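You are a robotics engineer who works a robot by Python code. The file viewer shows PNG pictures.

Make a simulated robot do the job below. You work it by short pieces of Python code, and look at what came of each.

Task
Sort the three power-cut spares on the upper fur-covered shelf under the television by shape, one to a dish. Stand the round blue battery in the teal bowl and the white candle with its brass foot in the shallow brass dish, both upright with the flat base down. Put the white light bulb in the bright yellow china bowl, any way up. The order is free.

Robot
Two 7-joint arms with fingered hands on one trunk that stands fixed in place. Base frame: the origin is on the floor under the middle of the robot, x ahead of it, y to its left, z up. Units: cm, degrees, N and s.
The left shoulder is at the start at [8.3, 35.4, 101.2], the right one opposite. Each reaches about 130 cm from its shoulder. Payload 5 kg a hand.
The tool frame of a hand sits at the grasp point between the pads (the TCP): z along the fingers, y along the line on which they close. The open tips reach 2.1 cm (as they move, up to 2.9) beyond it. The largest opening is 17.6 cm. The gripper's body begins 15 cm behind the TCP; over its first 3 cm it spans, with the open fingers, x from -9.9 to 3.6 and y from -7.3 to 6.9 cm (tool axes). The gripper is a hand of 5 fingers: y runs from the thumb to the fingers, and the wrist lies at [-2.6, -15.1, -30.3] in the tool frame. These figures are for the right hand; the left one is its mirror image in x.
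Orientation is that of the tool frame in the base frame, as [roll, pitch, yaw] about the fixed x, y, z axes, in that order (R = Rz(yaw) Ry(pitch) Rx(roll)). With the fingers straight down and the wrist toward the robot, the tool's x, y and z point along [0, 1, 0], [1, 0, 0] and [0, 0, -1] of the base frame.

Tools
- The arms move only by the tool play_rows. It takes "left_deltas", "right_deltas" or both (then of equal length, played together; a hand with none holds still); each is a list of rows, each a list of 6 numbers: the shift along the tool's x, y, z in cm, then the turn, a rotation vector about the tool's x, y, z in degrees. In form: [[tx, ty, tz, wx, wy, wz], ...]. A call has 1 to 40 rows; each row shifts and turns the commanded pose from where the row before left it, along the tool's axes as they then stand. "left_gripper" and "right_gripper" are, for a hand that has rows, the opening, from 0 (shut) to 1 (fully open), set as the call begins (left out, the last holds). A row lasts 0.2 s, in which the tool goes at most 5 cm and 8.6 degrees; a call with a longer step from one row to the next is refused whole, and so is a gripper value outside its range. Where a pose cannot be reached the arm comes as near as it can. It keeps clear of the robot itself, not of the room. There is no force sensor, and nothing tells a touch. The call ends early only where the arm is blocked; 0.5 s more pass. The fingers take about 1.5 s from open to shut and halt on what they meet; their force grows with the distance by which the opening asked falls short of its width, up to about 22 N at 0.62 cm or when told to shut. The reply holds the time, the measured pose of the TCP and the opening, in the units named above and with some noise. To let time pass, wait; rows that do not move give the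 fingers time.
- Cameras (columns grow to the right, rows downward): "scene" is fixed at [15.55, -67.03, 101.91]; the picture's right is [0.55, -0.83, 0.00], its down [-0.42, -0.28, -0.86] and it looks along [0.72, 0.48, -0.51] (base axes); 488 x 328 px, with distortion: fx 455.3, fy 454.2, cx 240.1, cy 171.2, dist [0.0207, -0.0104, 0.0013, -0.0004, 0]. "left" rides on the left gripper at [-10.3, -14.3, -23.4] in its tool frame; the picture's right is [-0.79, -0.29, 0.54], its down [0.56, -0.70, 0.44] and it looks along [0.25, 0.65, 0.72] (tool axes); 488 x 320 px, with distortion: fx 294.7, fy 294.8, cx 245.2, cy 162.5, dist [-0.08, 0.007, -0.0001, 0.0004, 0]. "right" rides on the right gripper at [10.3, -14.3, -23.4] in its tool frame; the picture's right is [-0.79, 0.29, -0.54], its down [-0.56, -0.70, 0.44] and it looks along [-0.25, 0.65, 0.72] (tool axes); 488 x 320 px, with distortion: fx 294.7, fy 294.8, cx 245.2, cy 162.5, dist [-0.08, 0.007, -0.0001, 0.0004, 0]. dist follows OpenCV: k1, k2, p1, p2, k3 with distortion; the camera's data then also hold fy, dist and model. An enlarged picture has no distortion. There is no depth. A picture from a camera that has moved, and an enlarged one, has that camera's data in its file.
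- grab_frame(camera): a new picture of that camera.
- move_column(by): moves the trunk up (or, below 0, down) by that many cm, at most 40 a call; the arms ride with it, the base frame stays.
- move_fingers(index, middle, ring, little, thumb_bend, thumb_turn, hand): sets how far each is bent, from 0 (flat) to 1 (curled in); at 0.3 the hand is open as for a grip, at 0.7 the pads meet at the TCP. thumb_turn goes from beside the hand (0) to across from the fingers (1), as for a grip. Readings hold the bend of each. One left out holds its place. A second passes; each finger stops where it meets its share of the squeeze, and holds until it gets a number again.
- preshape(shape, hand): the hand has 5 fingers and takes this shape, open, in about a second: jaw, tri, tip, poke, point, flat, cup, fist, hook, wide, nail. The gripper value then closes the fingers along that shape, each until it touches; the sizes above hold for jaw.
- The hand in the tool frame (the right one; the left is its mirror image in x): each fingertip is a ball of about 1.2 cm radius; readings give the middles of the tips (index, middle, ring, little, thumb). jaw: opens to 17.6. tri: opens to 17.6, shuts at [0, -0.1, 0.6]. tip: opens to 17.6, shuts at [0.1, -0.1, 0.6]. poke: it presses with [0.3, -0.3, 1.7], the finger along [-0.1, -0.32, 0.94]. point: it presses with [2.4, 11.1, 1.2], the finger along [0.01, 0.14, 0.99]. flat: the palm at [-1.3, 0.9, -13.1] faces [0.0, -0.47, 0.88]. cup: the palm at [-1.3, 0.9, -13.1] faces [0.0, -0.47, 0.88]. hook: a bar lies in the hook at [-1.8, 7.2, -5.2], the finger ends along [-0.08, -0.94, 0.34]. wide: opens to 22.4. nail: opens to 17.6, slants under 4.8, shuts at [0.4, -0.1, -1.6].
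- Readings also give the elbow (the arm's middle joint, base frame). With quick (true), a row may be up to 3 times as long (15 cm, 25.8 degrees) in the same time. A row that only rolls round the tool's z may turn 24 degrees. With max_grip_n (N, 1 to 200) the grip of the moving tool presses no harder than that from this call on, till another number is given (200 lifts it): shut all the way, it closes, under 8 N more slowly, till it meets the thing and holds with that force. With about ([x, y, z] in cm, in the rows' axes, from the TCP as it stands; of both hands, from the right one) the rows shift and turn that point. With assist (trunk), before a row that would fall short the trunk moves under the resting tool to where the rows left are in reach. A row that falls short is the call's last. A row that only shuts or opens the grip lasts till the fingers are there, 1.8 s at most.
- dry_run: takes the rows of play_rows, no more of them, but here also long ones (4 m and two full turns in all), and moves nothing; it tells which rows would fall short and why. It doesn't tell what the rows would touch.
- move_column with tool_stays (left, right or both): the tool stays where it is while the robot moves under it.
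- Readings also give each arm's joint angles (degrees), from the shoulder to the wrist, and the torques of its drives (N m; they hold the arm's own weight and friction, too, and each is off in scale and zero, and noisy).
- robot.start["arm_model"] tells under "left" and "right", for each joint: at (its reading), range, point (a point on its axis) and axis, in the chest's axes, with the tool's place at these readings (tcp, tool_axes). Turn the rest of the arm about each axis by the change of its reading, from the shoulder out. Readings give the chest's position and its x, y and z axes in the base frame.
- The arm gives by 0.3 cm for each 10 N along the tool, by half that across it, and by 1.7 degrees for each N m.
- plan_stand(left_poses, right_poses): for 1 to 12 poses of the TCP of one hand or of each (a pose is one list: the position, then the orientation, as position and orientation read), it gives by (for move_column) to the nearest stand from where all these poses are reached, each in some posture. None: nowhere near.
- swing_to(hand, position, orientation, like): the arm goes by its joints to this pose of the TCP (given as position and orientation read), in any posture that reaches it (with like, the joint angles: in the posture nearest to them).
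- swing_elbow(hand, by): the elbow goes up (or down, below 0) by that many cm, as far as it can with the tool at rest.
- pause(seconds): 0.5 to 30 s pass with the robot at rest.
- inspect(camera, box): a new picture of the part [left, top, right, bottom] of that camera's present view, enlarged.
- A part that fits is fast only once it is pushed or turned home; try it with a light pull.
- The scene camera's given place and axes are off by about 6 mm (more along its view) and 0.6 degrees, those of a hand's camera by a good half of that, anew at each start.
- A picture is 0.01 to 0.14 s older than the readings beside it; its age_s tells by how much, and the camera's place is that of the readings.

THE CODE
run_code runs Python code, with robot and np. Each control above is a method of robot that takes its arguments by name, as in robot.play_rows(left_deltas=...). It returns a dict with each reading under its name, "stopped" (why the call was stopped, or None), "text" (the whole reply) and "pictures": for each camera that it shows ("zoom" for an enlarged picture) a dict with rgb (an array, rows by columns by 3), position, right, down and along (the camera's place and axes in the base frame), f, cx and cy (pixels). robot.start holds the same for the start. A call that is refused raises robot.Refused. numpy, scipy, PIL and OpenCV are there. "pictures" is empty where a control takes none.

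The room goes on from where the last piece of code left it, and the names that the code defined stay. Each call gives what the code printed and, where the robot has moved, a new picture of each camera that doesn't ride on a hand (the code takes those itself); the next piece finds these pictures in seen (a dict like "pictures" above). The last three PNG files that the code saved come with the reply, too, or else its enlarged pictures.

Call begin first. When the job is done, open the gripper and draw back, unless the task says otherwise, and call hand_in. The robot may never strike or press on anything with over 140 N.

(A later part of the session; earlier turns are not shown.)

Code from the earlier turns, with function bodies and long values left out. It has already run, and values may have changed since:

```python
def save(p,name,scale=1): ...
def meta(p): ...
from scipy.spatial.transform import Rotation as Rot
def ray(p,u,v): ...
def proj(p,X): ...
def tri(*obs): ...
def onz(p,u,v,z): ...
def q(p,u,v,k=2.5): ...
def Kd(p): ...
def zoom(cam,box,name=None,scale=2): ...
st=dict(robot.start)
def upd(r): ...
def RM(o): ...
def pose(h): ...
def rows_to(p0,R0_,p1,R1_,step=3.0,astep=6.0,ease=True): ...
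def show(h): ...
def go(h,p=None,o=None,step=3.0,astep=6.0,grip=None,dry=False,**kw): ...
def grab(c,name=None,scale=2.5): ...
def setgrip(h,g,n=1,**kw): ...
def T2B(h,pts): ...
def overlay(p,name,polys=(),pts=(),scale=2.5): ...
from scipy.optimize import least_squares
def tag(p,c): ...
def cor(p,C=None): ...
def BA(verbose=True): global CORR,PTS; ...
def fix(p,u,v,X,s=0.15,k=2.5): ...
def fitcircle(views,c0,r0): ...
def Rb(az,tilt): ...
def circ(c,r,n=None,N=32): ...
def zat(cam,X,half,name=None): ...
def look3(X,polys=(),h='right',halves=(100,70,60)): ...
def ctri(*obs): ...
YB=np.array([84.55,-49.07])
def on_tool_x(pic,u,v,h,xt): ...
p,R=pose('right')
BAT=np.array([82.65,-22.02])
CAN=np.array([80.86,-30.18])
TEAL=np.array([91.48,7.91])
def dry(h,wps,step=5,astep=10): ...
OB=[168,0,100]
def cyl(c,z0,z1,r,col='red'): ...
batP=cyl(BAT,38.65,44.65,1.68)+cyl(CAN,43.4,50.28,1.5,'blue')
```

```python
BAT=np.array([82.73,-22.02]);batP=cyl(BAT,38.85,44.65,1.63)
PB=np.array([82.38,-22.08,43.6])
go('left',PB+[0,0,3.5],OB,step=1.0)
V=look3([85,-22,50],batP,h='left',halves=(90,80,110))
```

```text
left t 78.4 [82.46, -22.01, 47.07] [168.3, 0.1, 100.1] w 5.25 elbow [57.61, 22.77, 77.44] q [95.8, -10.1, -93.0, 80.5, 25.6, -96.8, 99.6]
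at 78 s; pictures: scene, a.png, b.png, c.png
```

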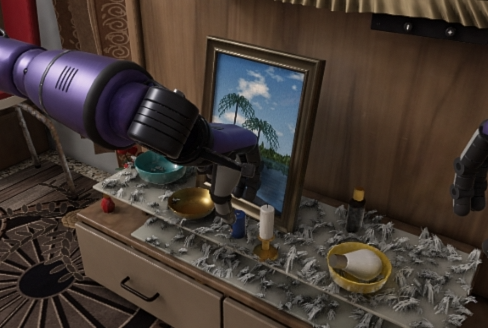

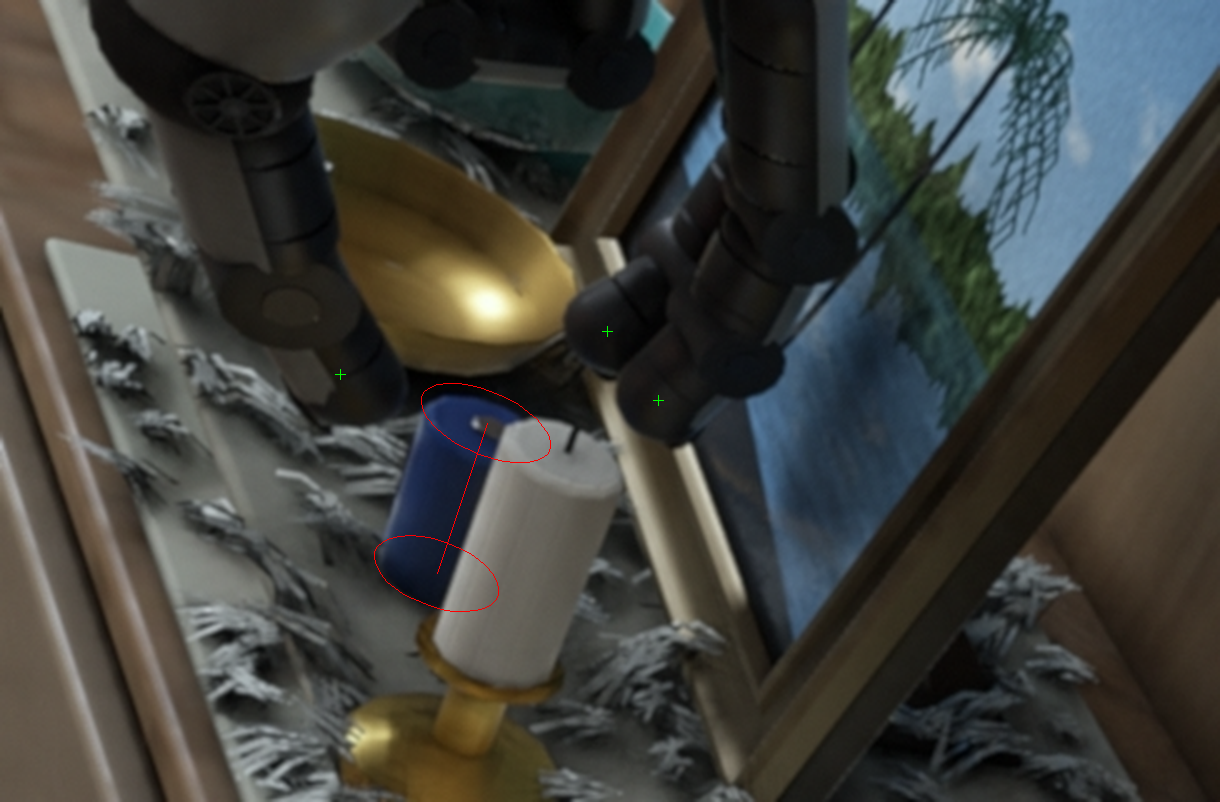

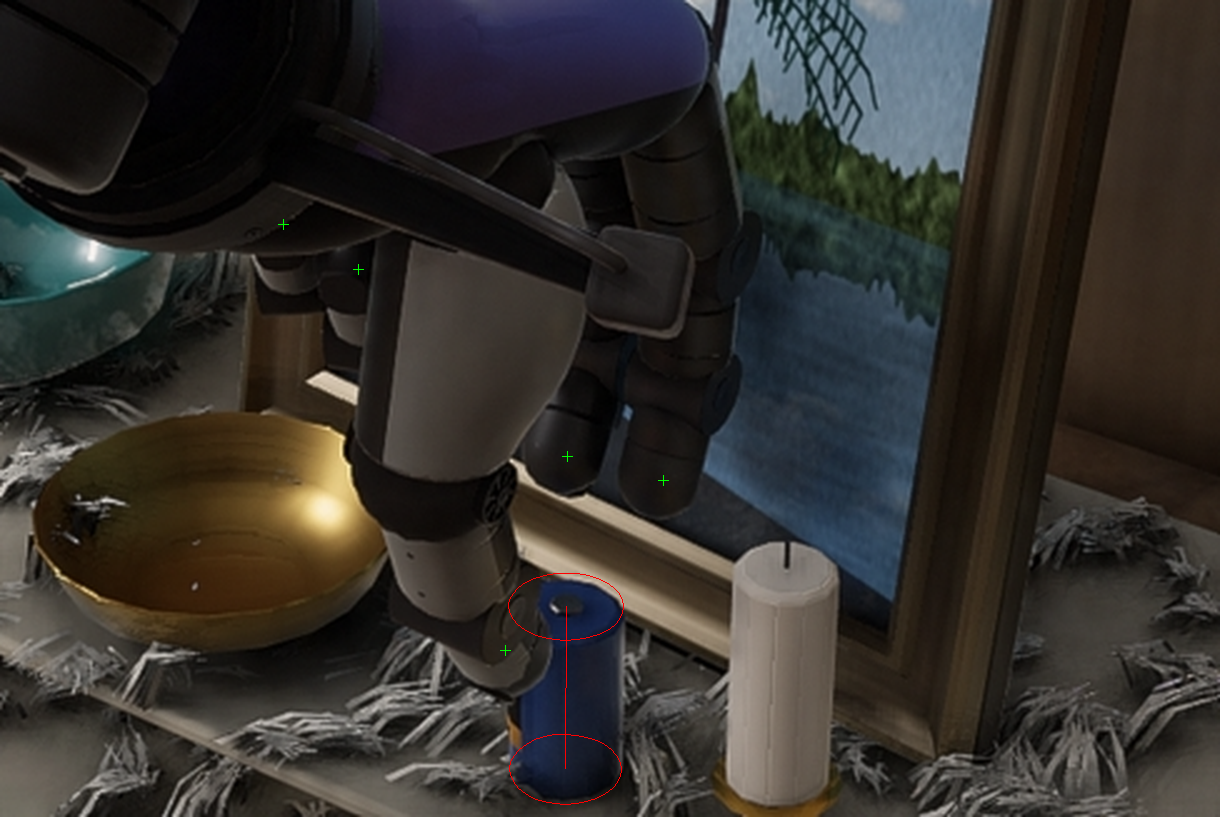

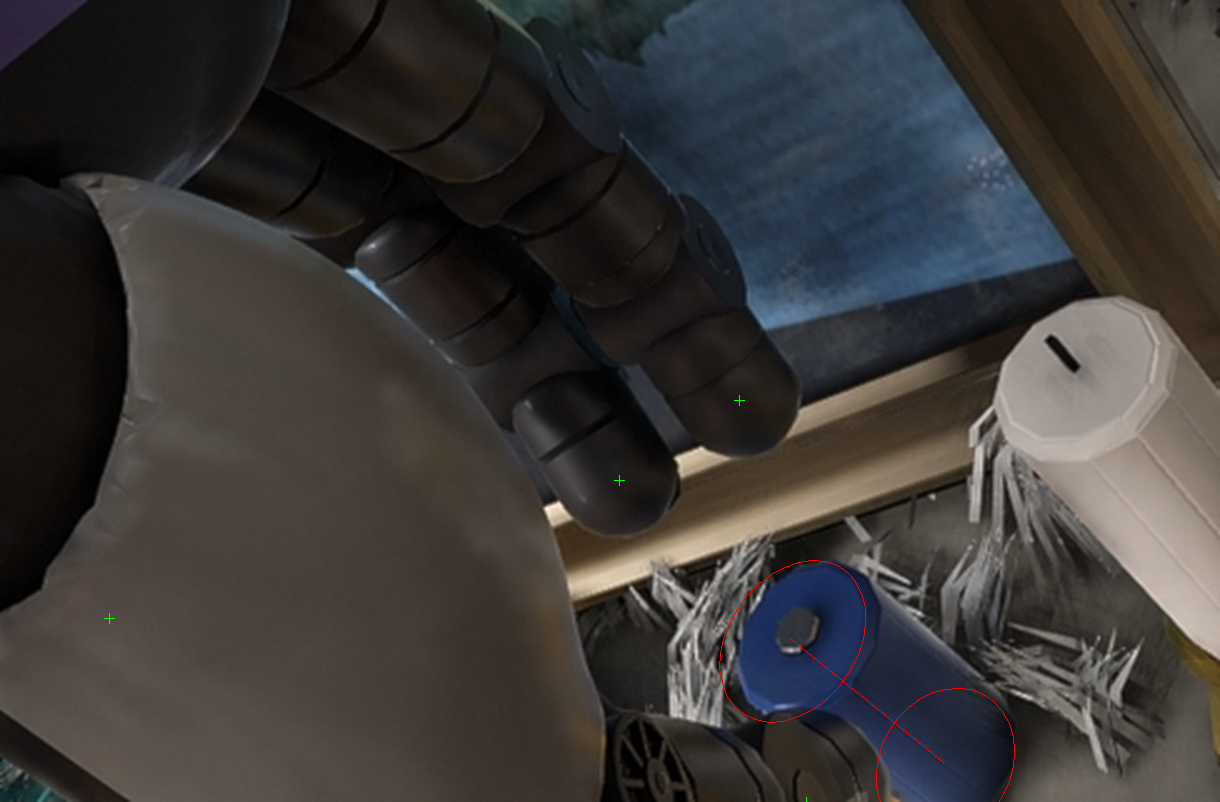

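```python
BAT=np.array([82.72,-22.12]);batP=cyl(BAT,38.85,44.65,1.63)
PB=np.array([82.33,-22.2,43.6])
go('left',PB,OB,step=0.6)
V=look3([83,-22,45],batP,h='left',halves=(90,70,100))
```

```text
left t 80.6 [82.4, -22.25, 43.73] [168.1, -0.2, 99.7] w 5.25 elbow [56.56, 22.55, 73.5] q [90.9, -10.5, -92.0, 78.5, 20.3, -95.7, 97.7]
at 81 s; pictures: scene, a.png, b.png, c.png
```

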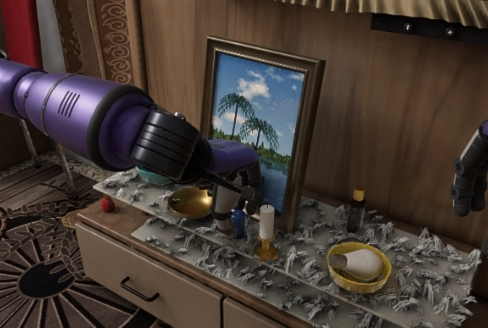

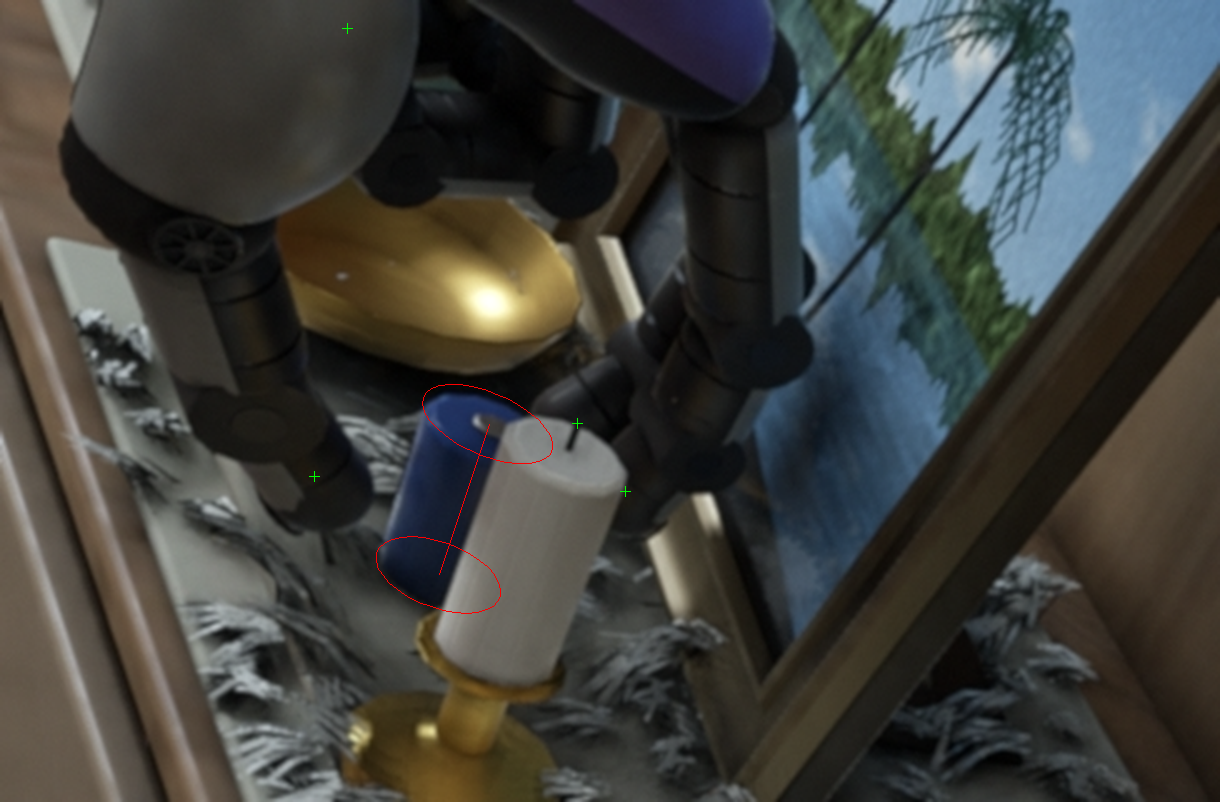

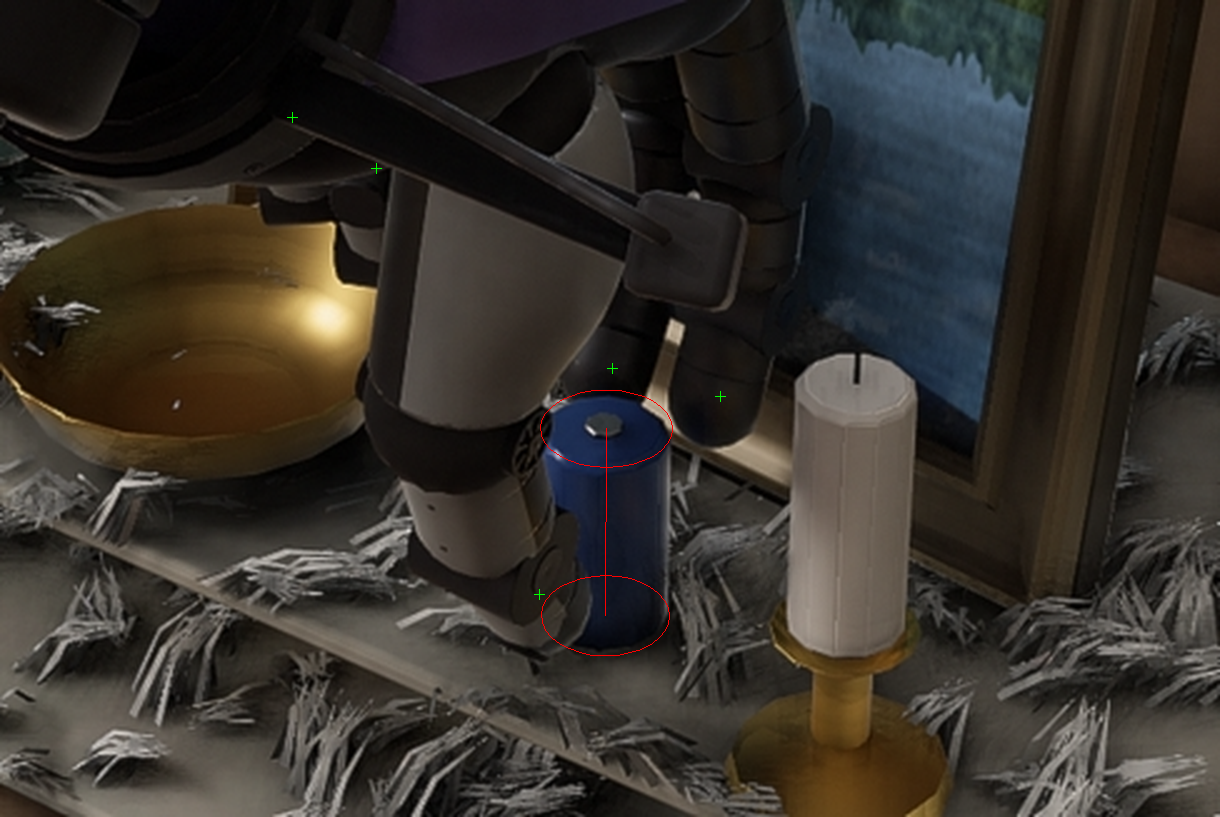

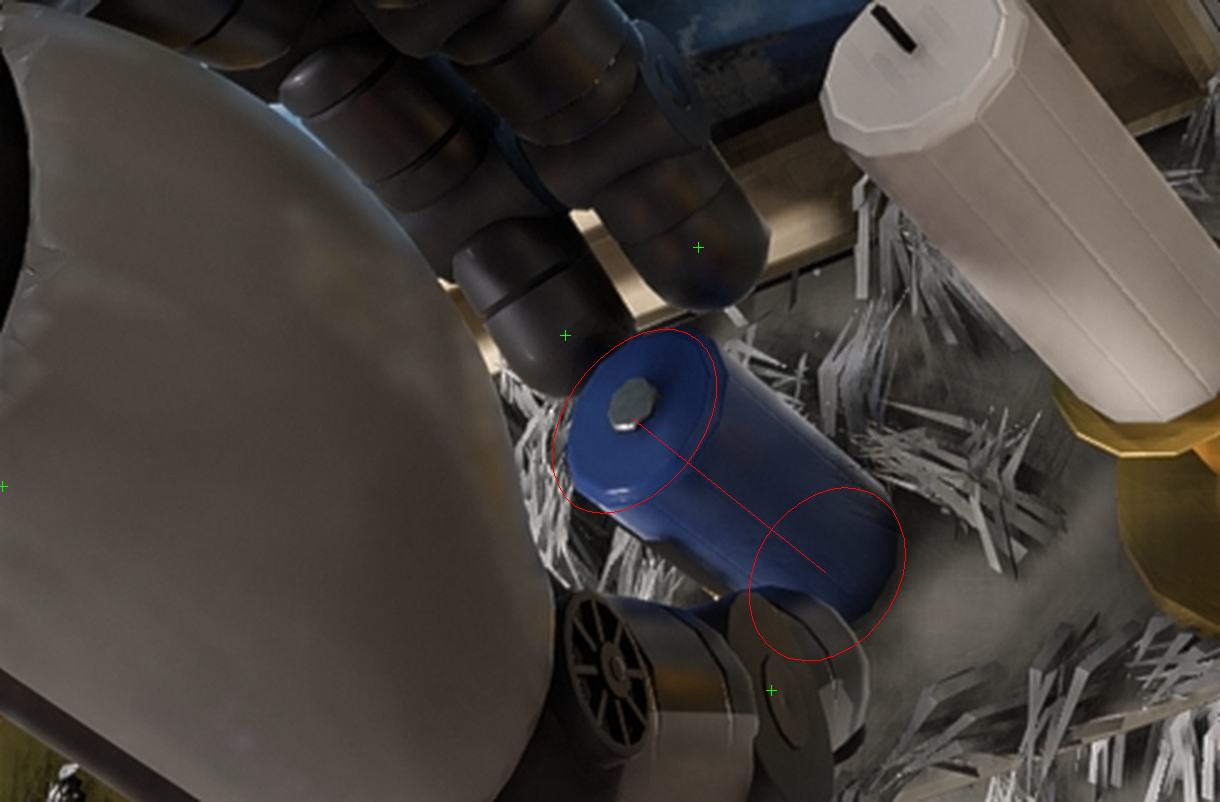

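```python
setgrip('left',0.0,n=1,max_grip_n=7)
upd(robot.pause(seconds=0.8));show('left');print(st['left_fingertips'],st['left_bend'])
V=look3([83,-22,43],batP,h='left',halves=(90,60,100))
```

```text
left g 0.0 w 2.68 bend [0.65, 0.66, 0.98, 0.99, 0.63, 1.0] tips [[-1.48, 2.25, 0.69], [1.45, 2.29, 0.58], [4.28, -1.3, -10.32], [6.34, -1.22, -11.52], [-0.07, -2.87, 0.44]]
left t 83.3 [82.37, -22.27, 43.53] [168.0, -0.2, 99.7] w 2.59 elbow [56.63, 22.73, 73.6] q [90.9, -10.4, -92.2, 78.5, 20.2, -95.7, 97.8]
[[-1.48, 2.25, 0.69], [1.52, 2.33, 0.75], [4.35, -0.83, -11.17], [6.36, -1.03, -12.11], [-0.07, -2.87, 0.44]] [0.65, 0.65, 1.0, 1.0, 0.63, 1.0]
at 83 s; pictures: scene, a.png, b.png, c.png
```

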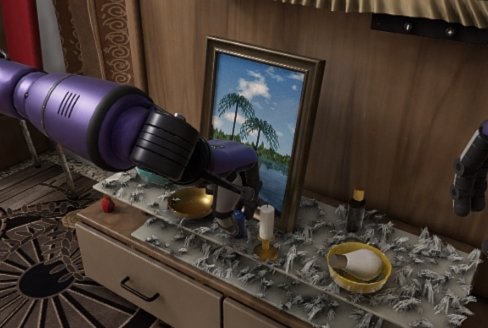

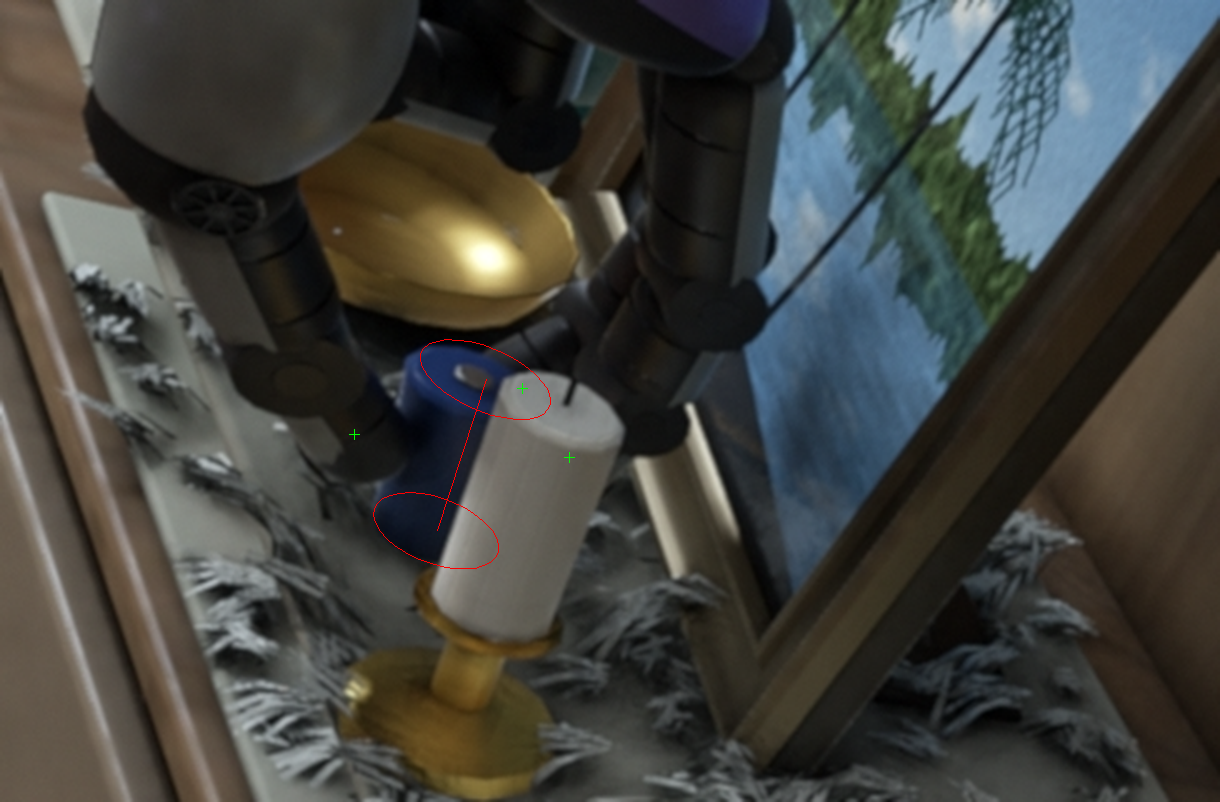

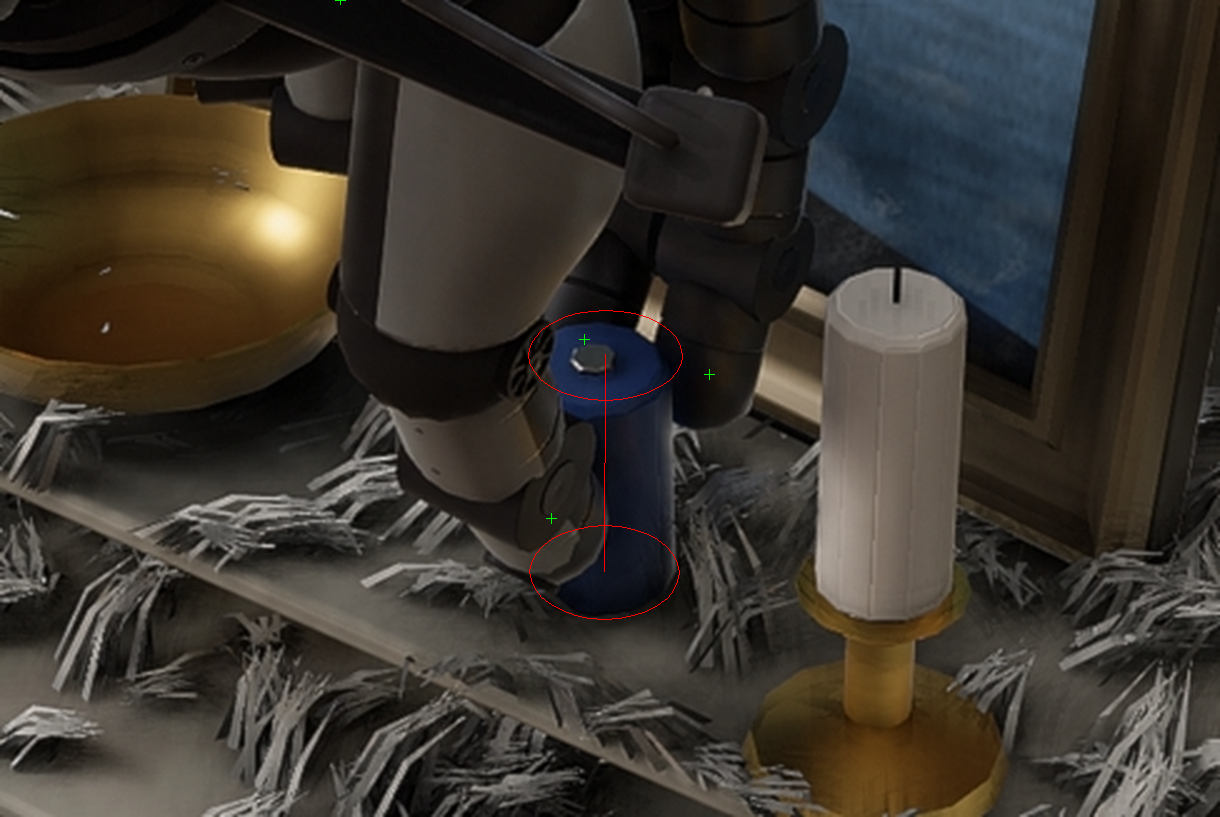

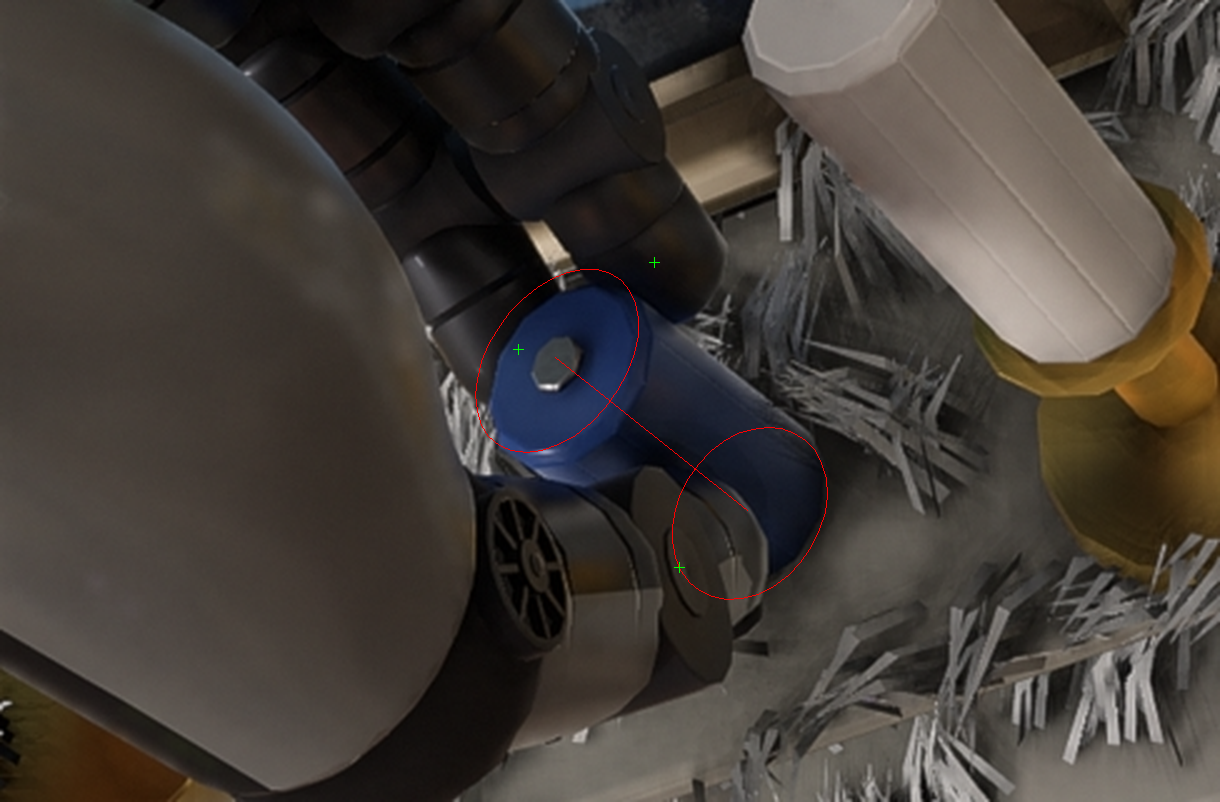

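```python
p,R=pose('left');Pg,Rg=p.copy(),R
go('left',p+[-0.2,0,3],None,step=0.7)
print(st['left_fingertips'])
dd=pose('left')[0]-p
V=look3([83,-22,45],[(P+dd,c) for P,c in batP],h='left',halves=(90,60,100))
```

```text
left t 85.3 [82.03, -22.3, 46.77] [168.0, -0.2, 99.7] w 2.13 elbow [56.83, 23.02, 74.78] q [92.1, -10.3, -90.2, 80.4, 20.9, -97.9, 96.7]
[[-1.44, 2.16, 0.66], [1.52, 2.26, 0.68], [4.48, -0.7, -11.44], [6.53, -0.96, -12.38], [-0.05, -2.96, 0.61]]
at 85 s; pictures: scene, a.png, b.png, c.png
```

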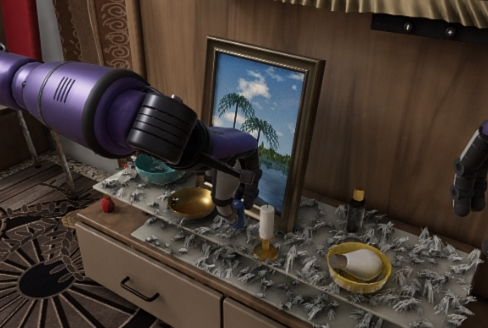

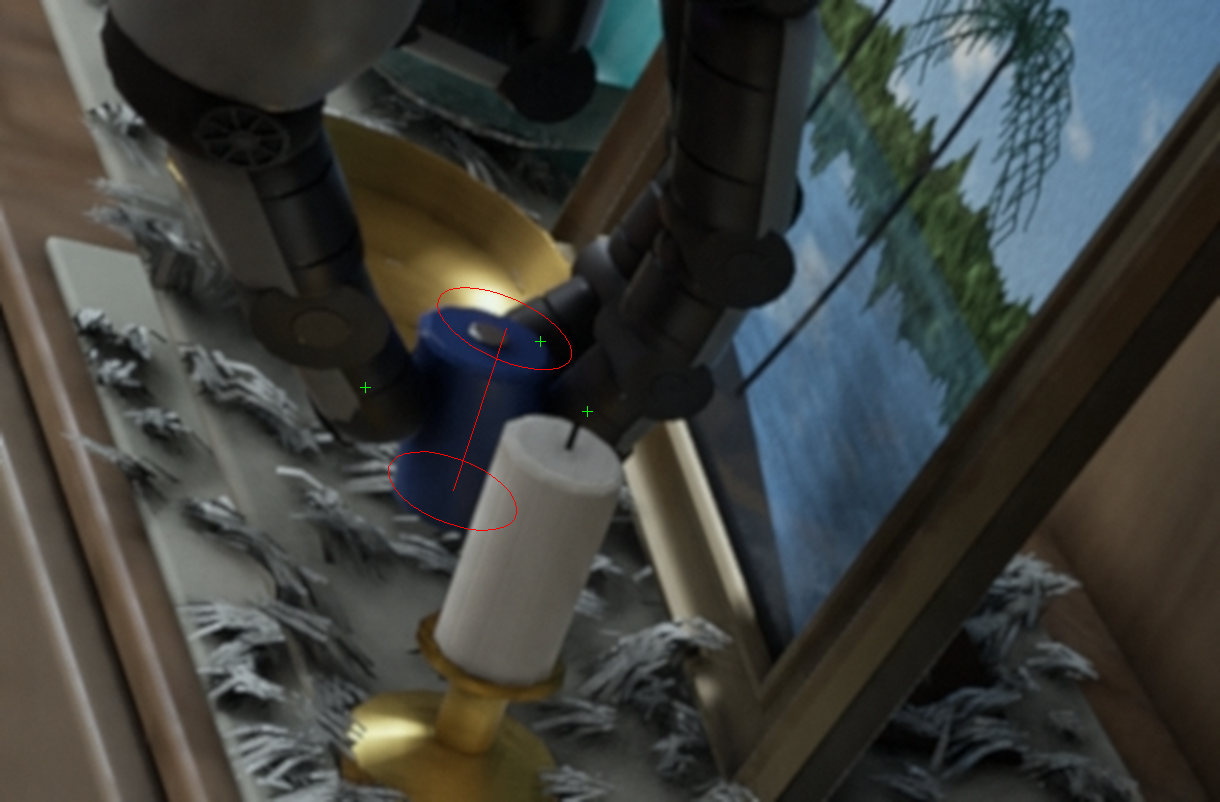

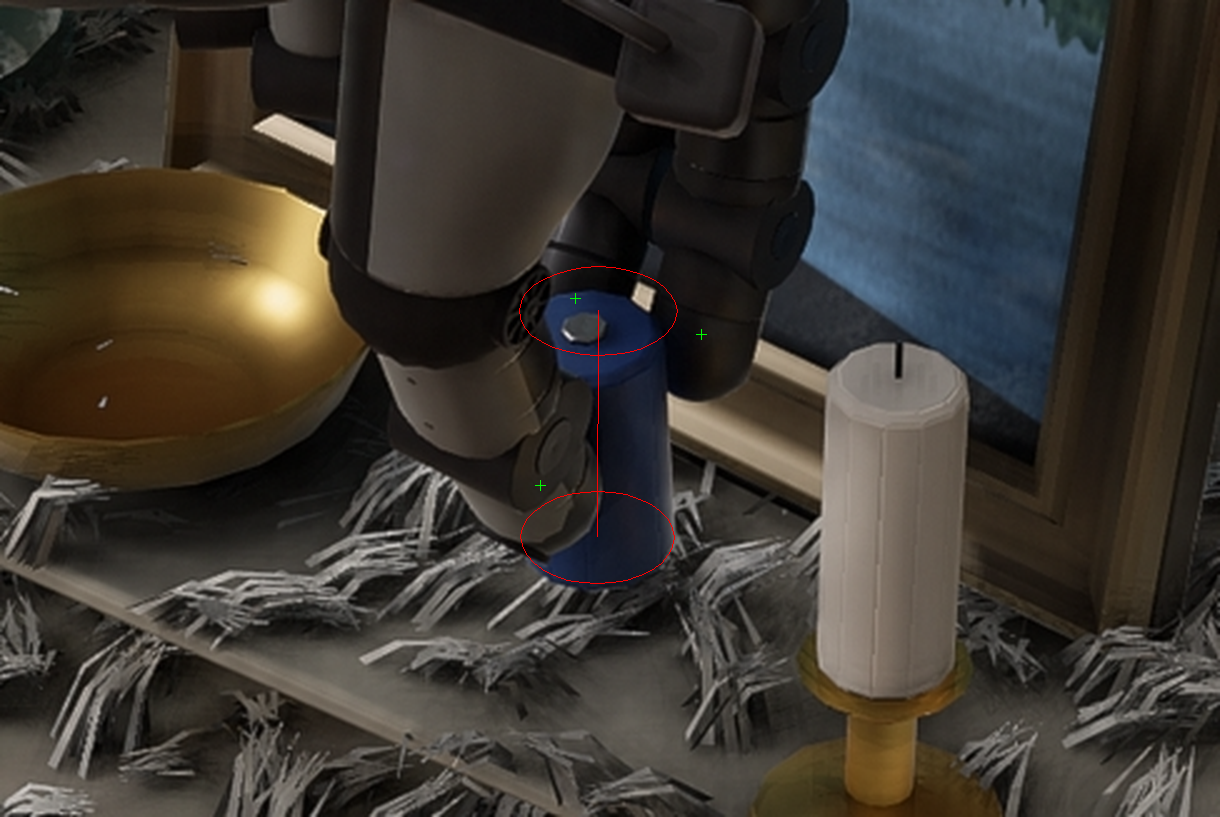

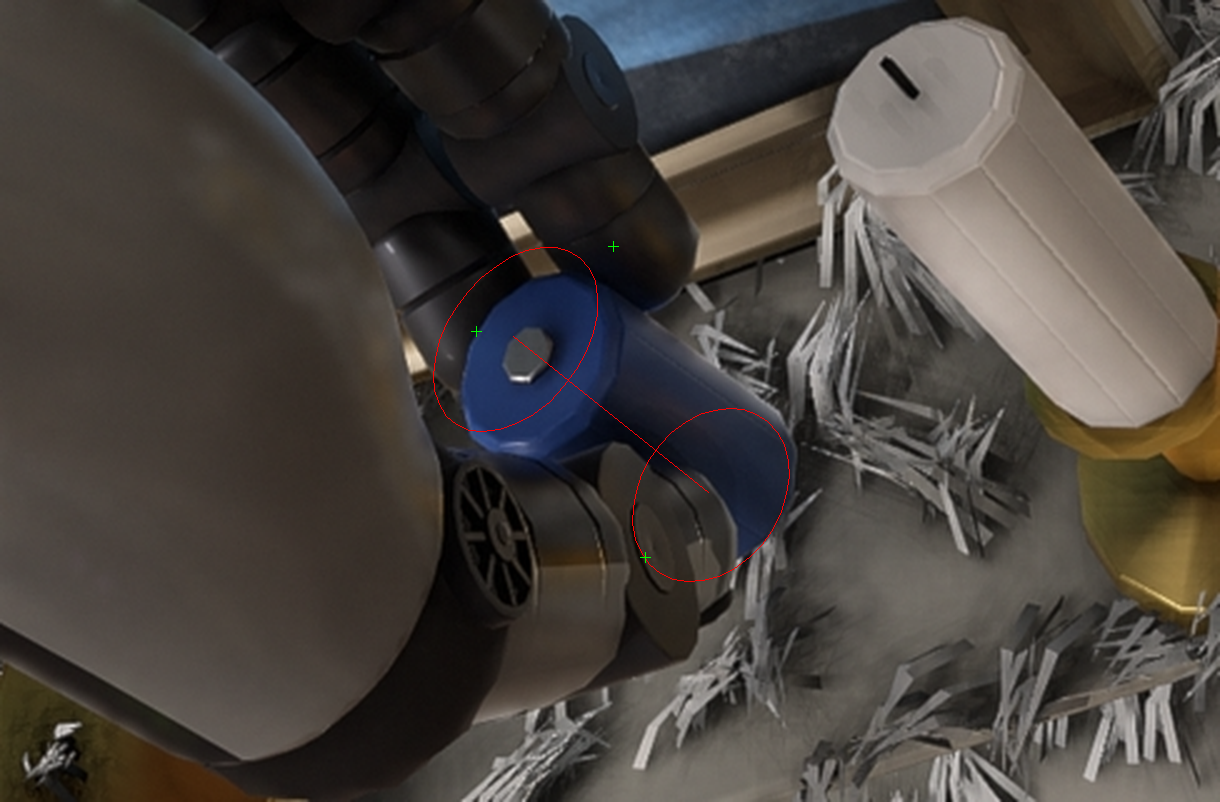

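```python
go('left',[79.5,-21.5,54],None,step=1.5,max_grip_n=9,grip=0.0)
go('left',[79.5,-8,54],[168,0,75],step=2,astep=4)
print(st['left_fingertips'])
c=T2B('left',[[0,0,2]])[0]
V={cam:zat(cam,c,hf,nm) for cam,hf,nm in (('right',45,'a.png'),('scene',42,'b.png'),('left',70,'c.png'))}
```

```text
left t 87.6 [79.59, -21.46, 53.67] [168.0, -0.2, 99.7] w 2.21 elbow [58.42, 23.79, 78.71] q [97.1, -9.3, -88.4, 87.3, 25.9, -104.0, 97.7]
left t 90.0 [79.23, -7.91, 54.25] [167.4, 0.0, 74.9] w 2.16 elbow [58.96, 46.45, 80.03] q [99.1, 16.8, -89.2, 112.4, 27.9, -83.9, 82.0]
[[-1.44, 2.16, 0.66], [1.55, 2.11, 0.72], [4.48, -0.7, -11.44], [6.53, -0.96, -12.38], [-0.14, -2.77, 0.51]]
at 90 s; pictures: scene, a.png, b.png, c.png
```

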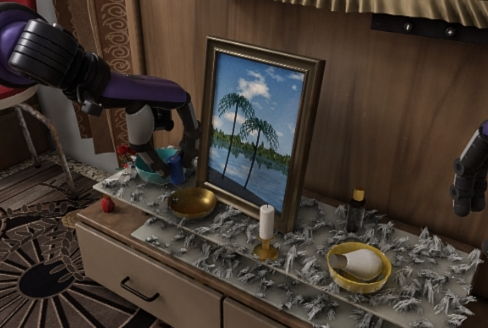

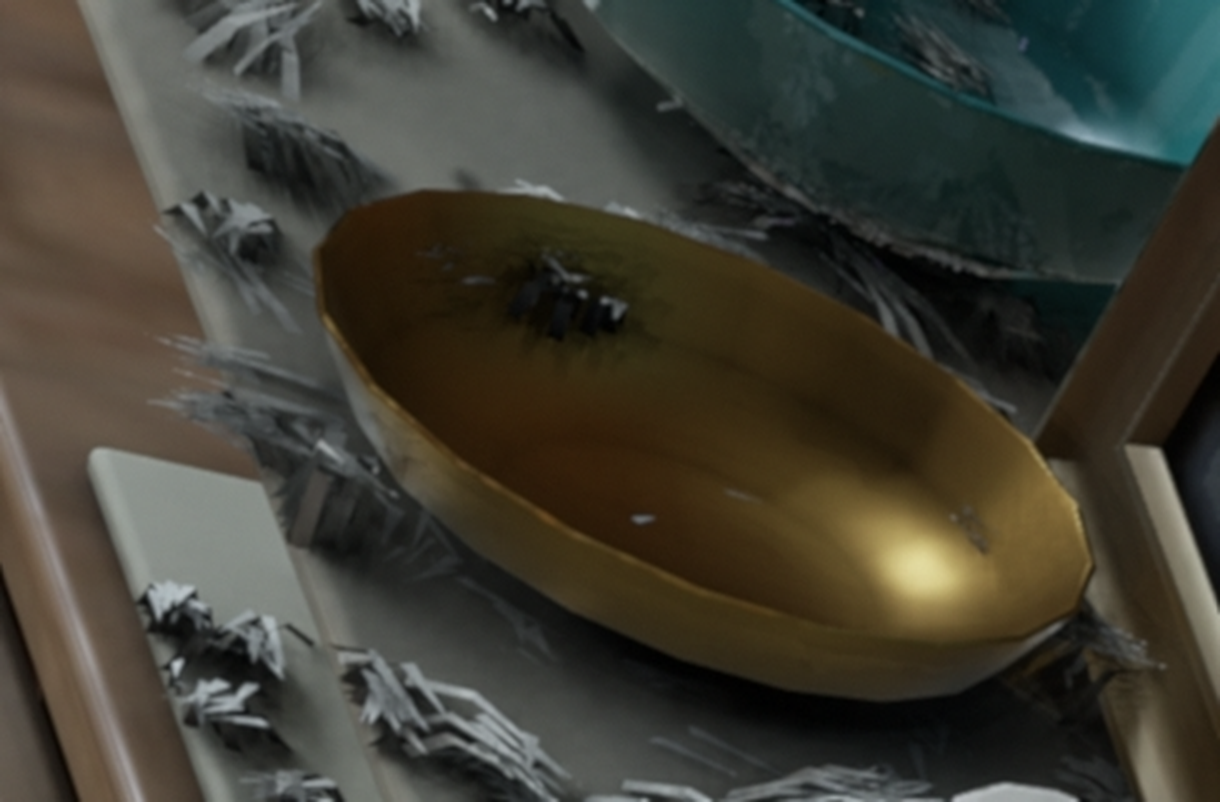

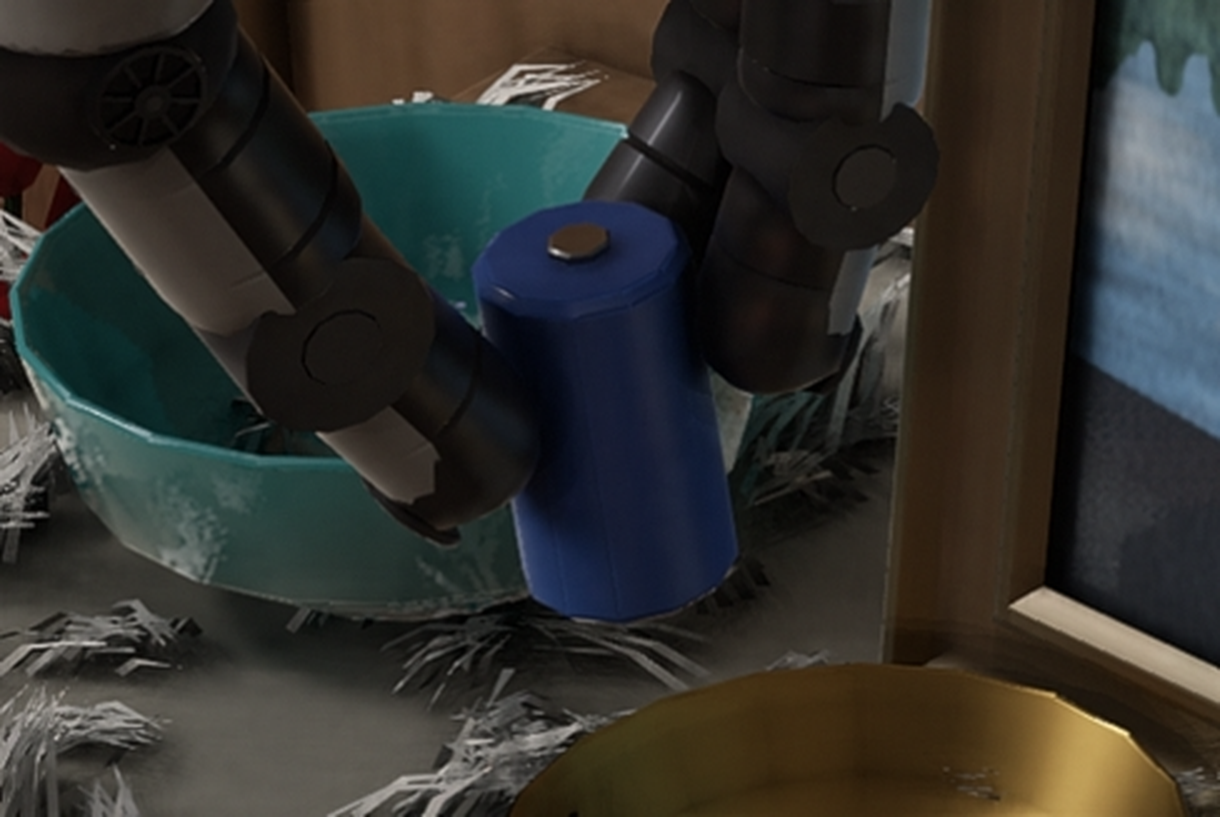

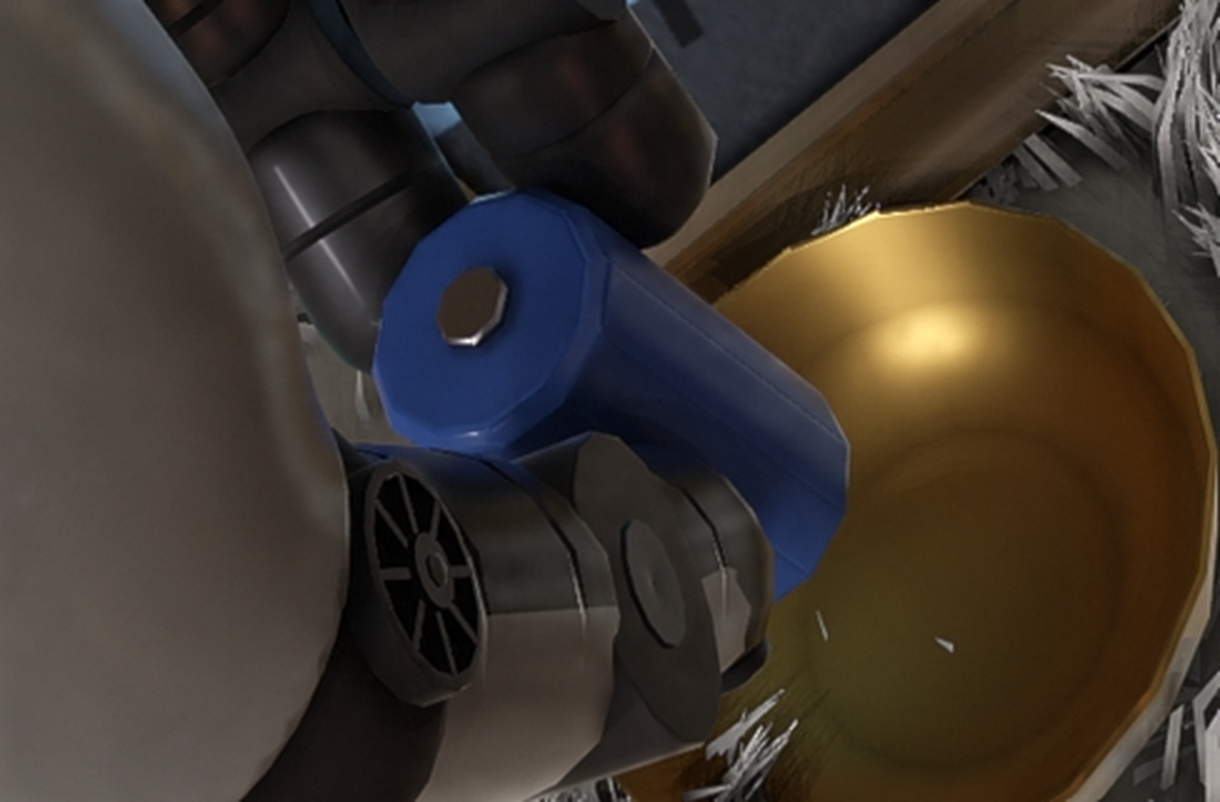

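```python
def fitcyl(top_obs,edge_obs,r0,X0):
    rays=[ray(cor(p),u,v) for p,u,v in edge_obs]
    def res(x):
        T=x[:3];a=np.array([x[3],x[4],1.]);a/=np.linalg.norm(a);out=[]
        for p,u,v in top_obs:
            o,r=ray(cor(p),u,v);out+=list(np.cross(T-o,r))
        for o,r in rays:
            n=np.cross(r,a);n/=np.linalg.norm(n);out.append(abs(n@(T-o))-x[5])
        out.append((x[5]-r0)*0.5)
        return out
    s=least_squares(res,list(X0)+[0,0,r0]);a=np.array([s.x[3],s.x[4],1.]);a/=np.linalg.norm(a)
    print('top',s.x[:3].round(2),'axis',a.round(3),'lean',np.degrees(np.arccos(a[2])).round(1),'r',s.x[5].round(2),'res',np.round(s.fun,2))
    return s.x[:3],a
s_,l_=V['scene'],V['left']
T,a=fitcyl([q(s_,578,240),q(l_,471,305)],[q(s_,474,285),q(s_,514,510),q(s_,527,586),q(s_,693,262),q(s_,716,405),q(s_,738,548),q(l_,585,208),q(l_,700,300),q(l_,828,403)],1.6,c+[0,0,3])
p,R=pose('left');T_t=R.inv().apply(T-p);a_t=R.inv().apply(a);print(T_t.round(2),a_t.round(3))
# length: overlay
def batH(L=5.95):
    T=T2B('left',[T_t])[0];a=pose('left')[1].apply(a_t)
    return [(circ(T-0.3*a,1.6,a),'red'),(circ(T-L*a,1.5,a),'red'),(np.array([T,T-L*a]),'red')]
overlay(cor(s_),'b.png',batH());overlay(cor(l_),'c.png',batH())
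```

```text
top [79.2  -7.93 55.32] axis [-0.098  0.014  0.995] lean 5.7 r 1.62 res [ 0.03 -0.04 -0.01 -0.01  0.06  0.01 -0.02 -0.    0.01  0.01  0.01  0.
 -0.01 -0.    0.    0.01]
[-0.03  0.21 -1.05] [-0.012  0.121 -0.993]
at 90 s; pictures: b.png, c.png
```

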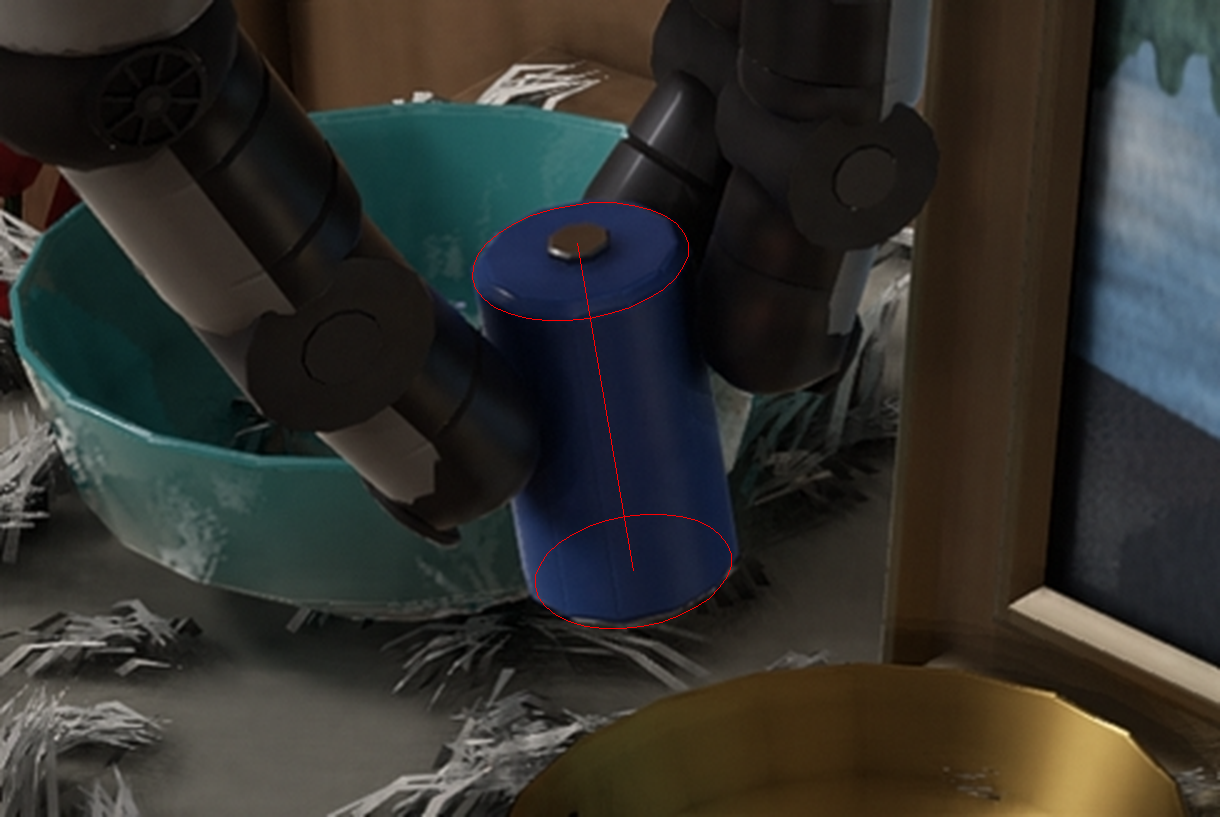

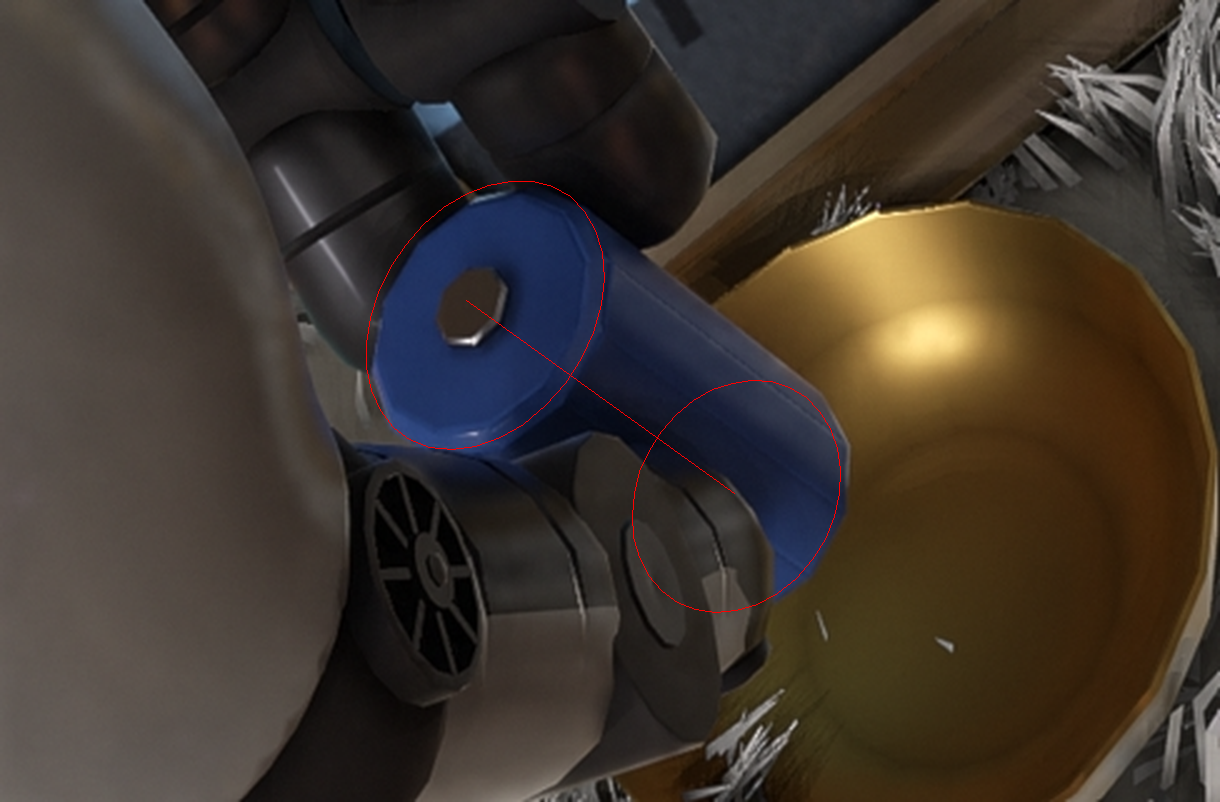

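```python
def plumb(o,a_t):
    R=RM(o);a=R.apply(a_t);v=np.cross(a,[0,0,1.]);return Rot.from_rotvec(v/np.linalg.norm(v)*np.arcsin(np.linalg.norm(v)))*R
RT=plumb([173,0,72],a_t);print(RT.as_euler('xyz',degrees=True))
dry('left',[([81,8,54],RT),([91.4,7.9,53],RT),([91.4,7.9,44],RT)])
go('left',[81,7.9,54],RT,step=2,astep=4)
zt=zat('left',[*TEAL,42],95,'a.png')
zts=zat('scene',[*TEAL,42],45,'b.png')
overlay(cor(zt),'a.png',[(circ([*TEAL,44.33],6.83),'red')]);overlay(cor(zts),'b.png',[(circ([*TEAL,44.33],6.83),'red')])
```

```text
[173.04858827   0.66388395  72.0002815 ]
[4, 7, 9] every row is in reach
left fingertips at the last pose, as now bent (base frame): [[93.1, 5.8, 43.5], [94.0, 8.8, 43.4], [90.9, 12.8, 55.1], [91.2, 14.9, 56.0], [88.8, 8.6, 43.1]]
left t 92.7 [81.16, 7.87, 53.88] [173.5, 0.6, 72.1] w 2.29 elbow [53.18, 61.55, 82.56] q [99.8, 35.6, -86.8, 117.7, 38.7, -72.7, 70.0]
at 93 s; pictures: scene, a.png, b.png
```

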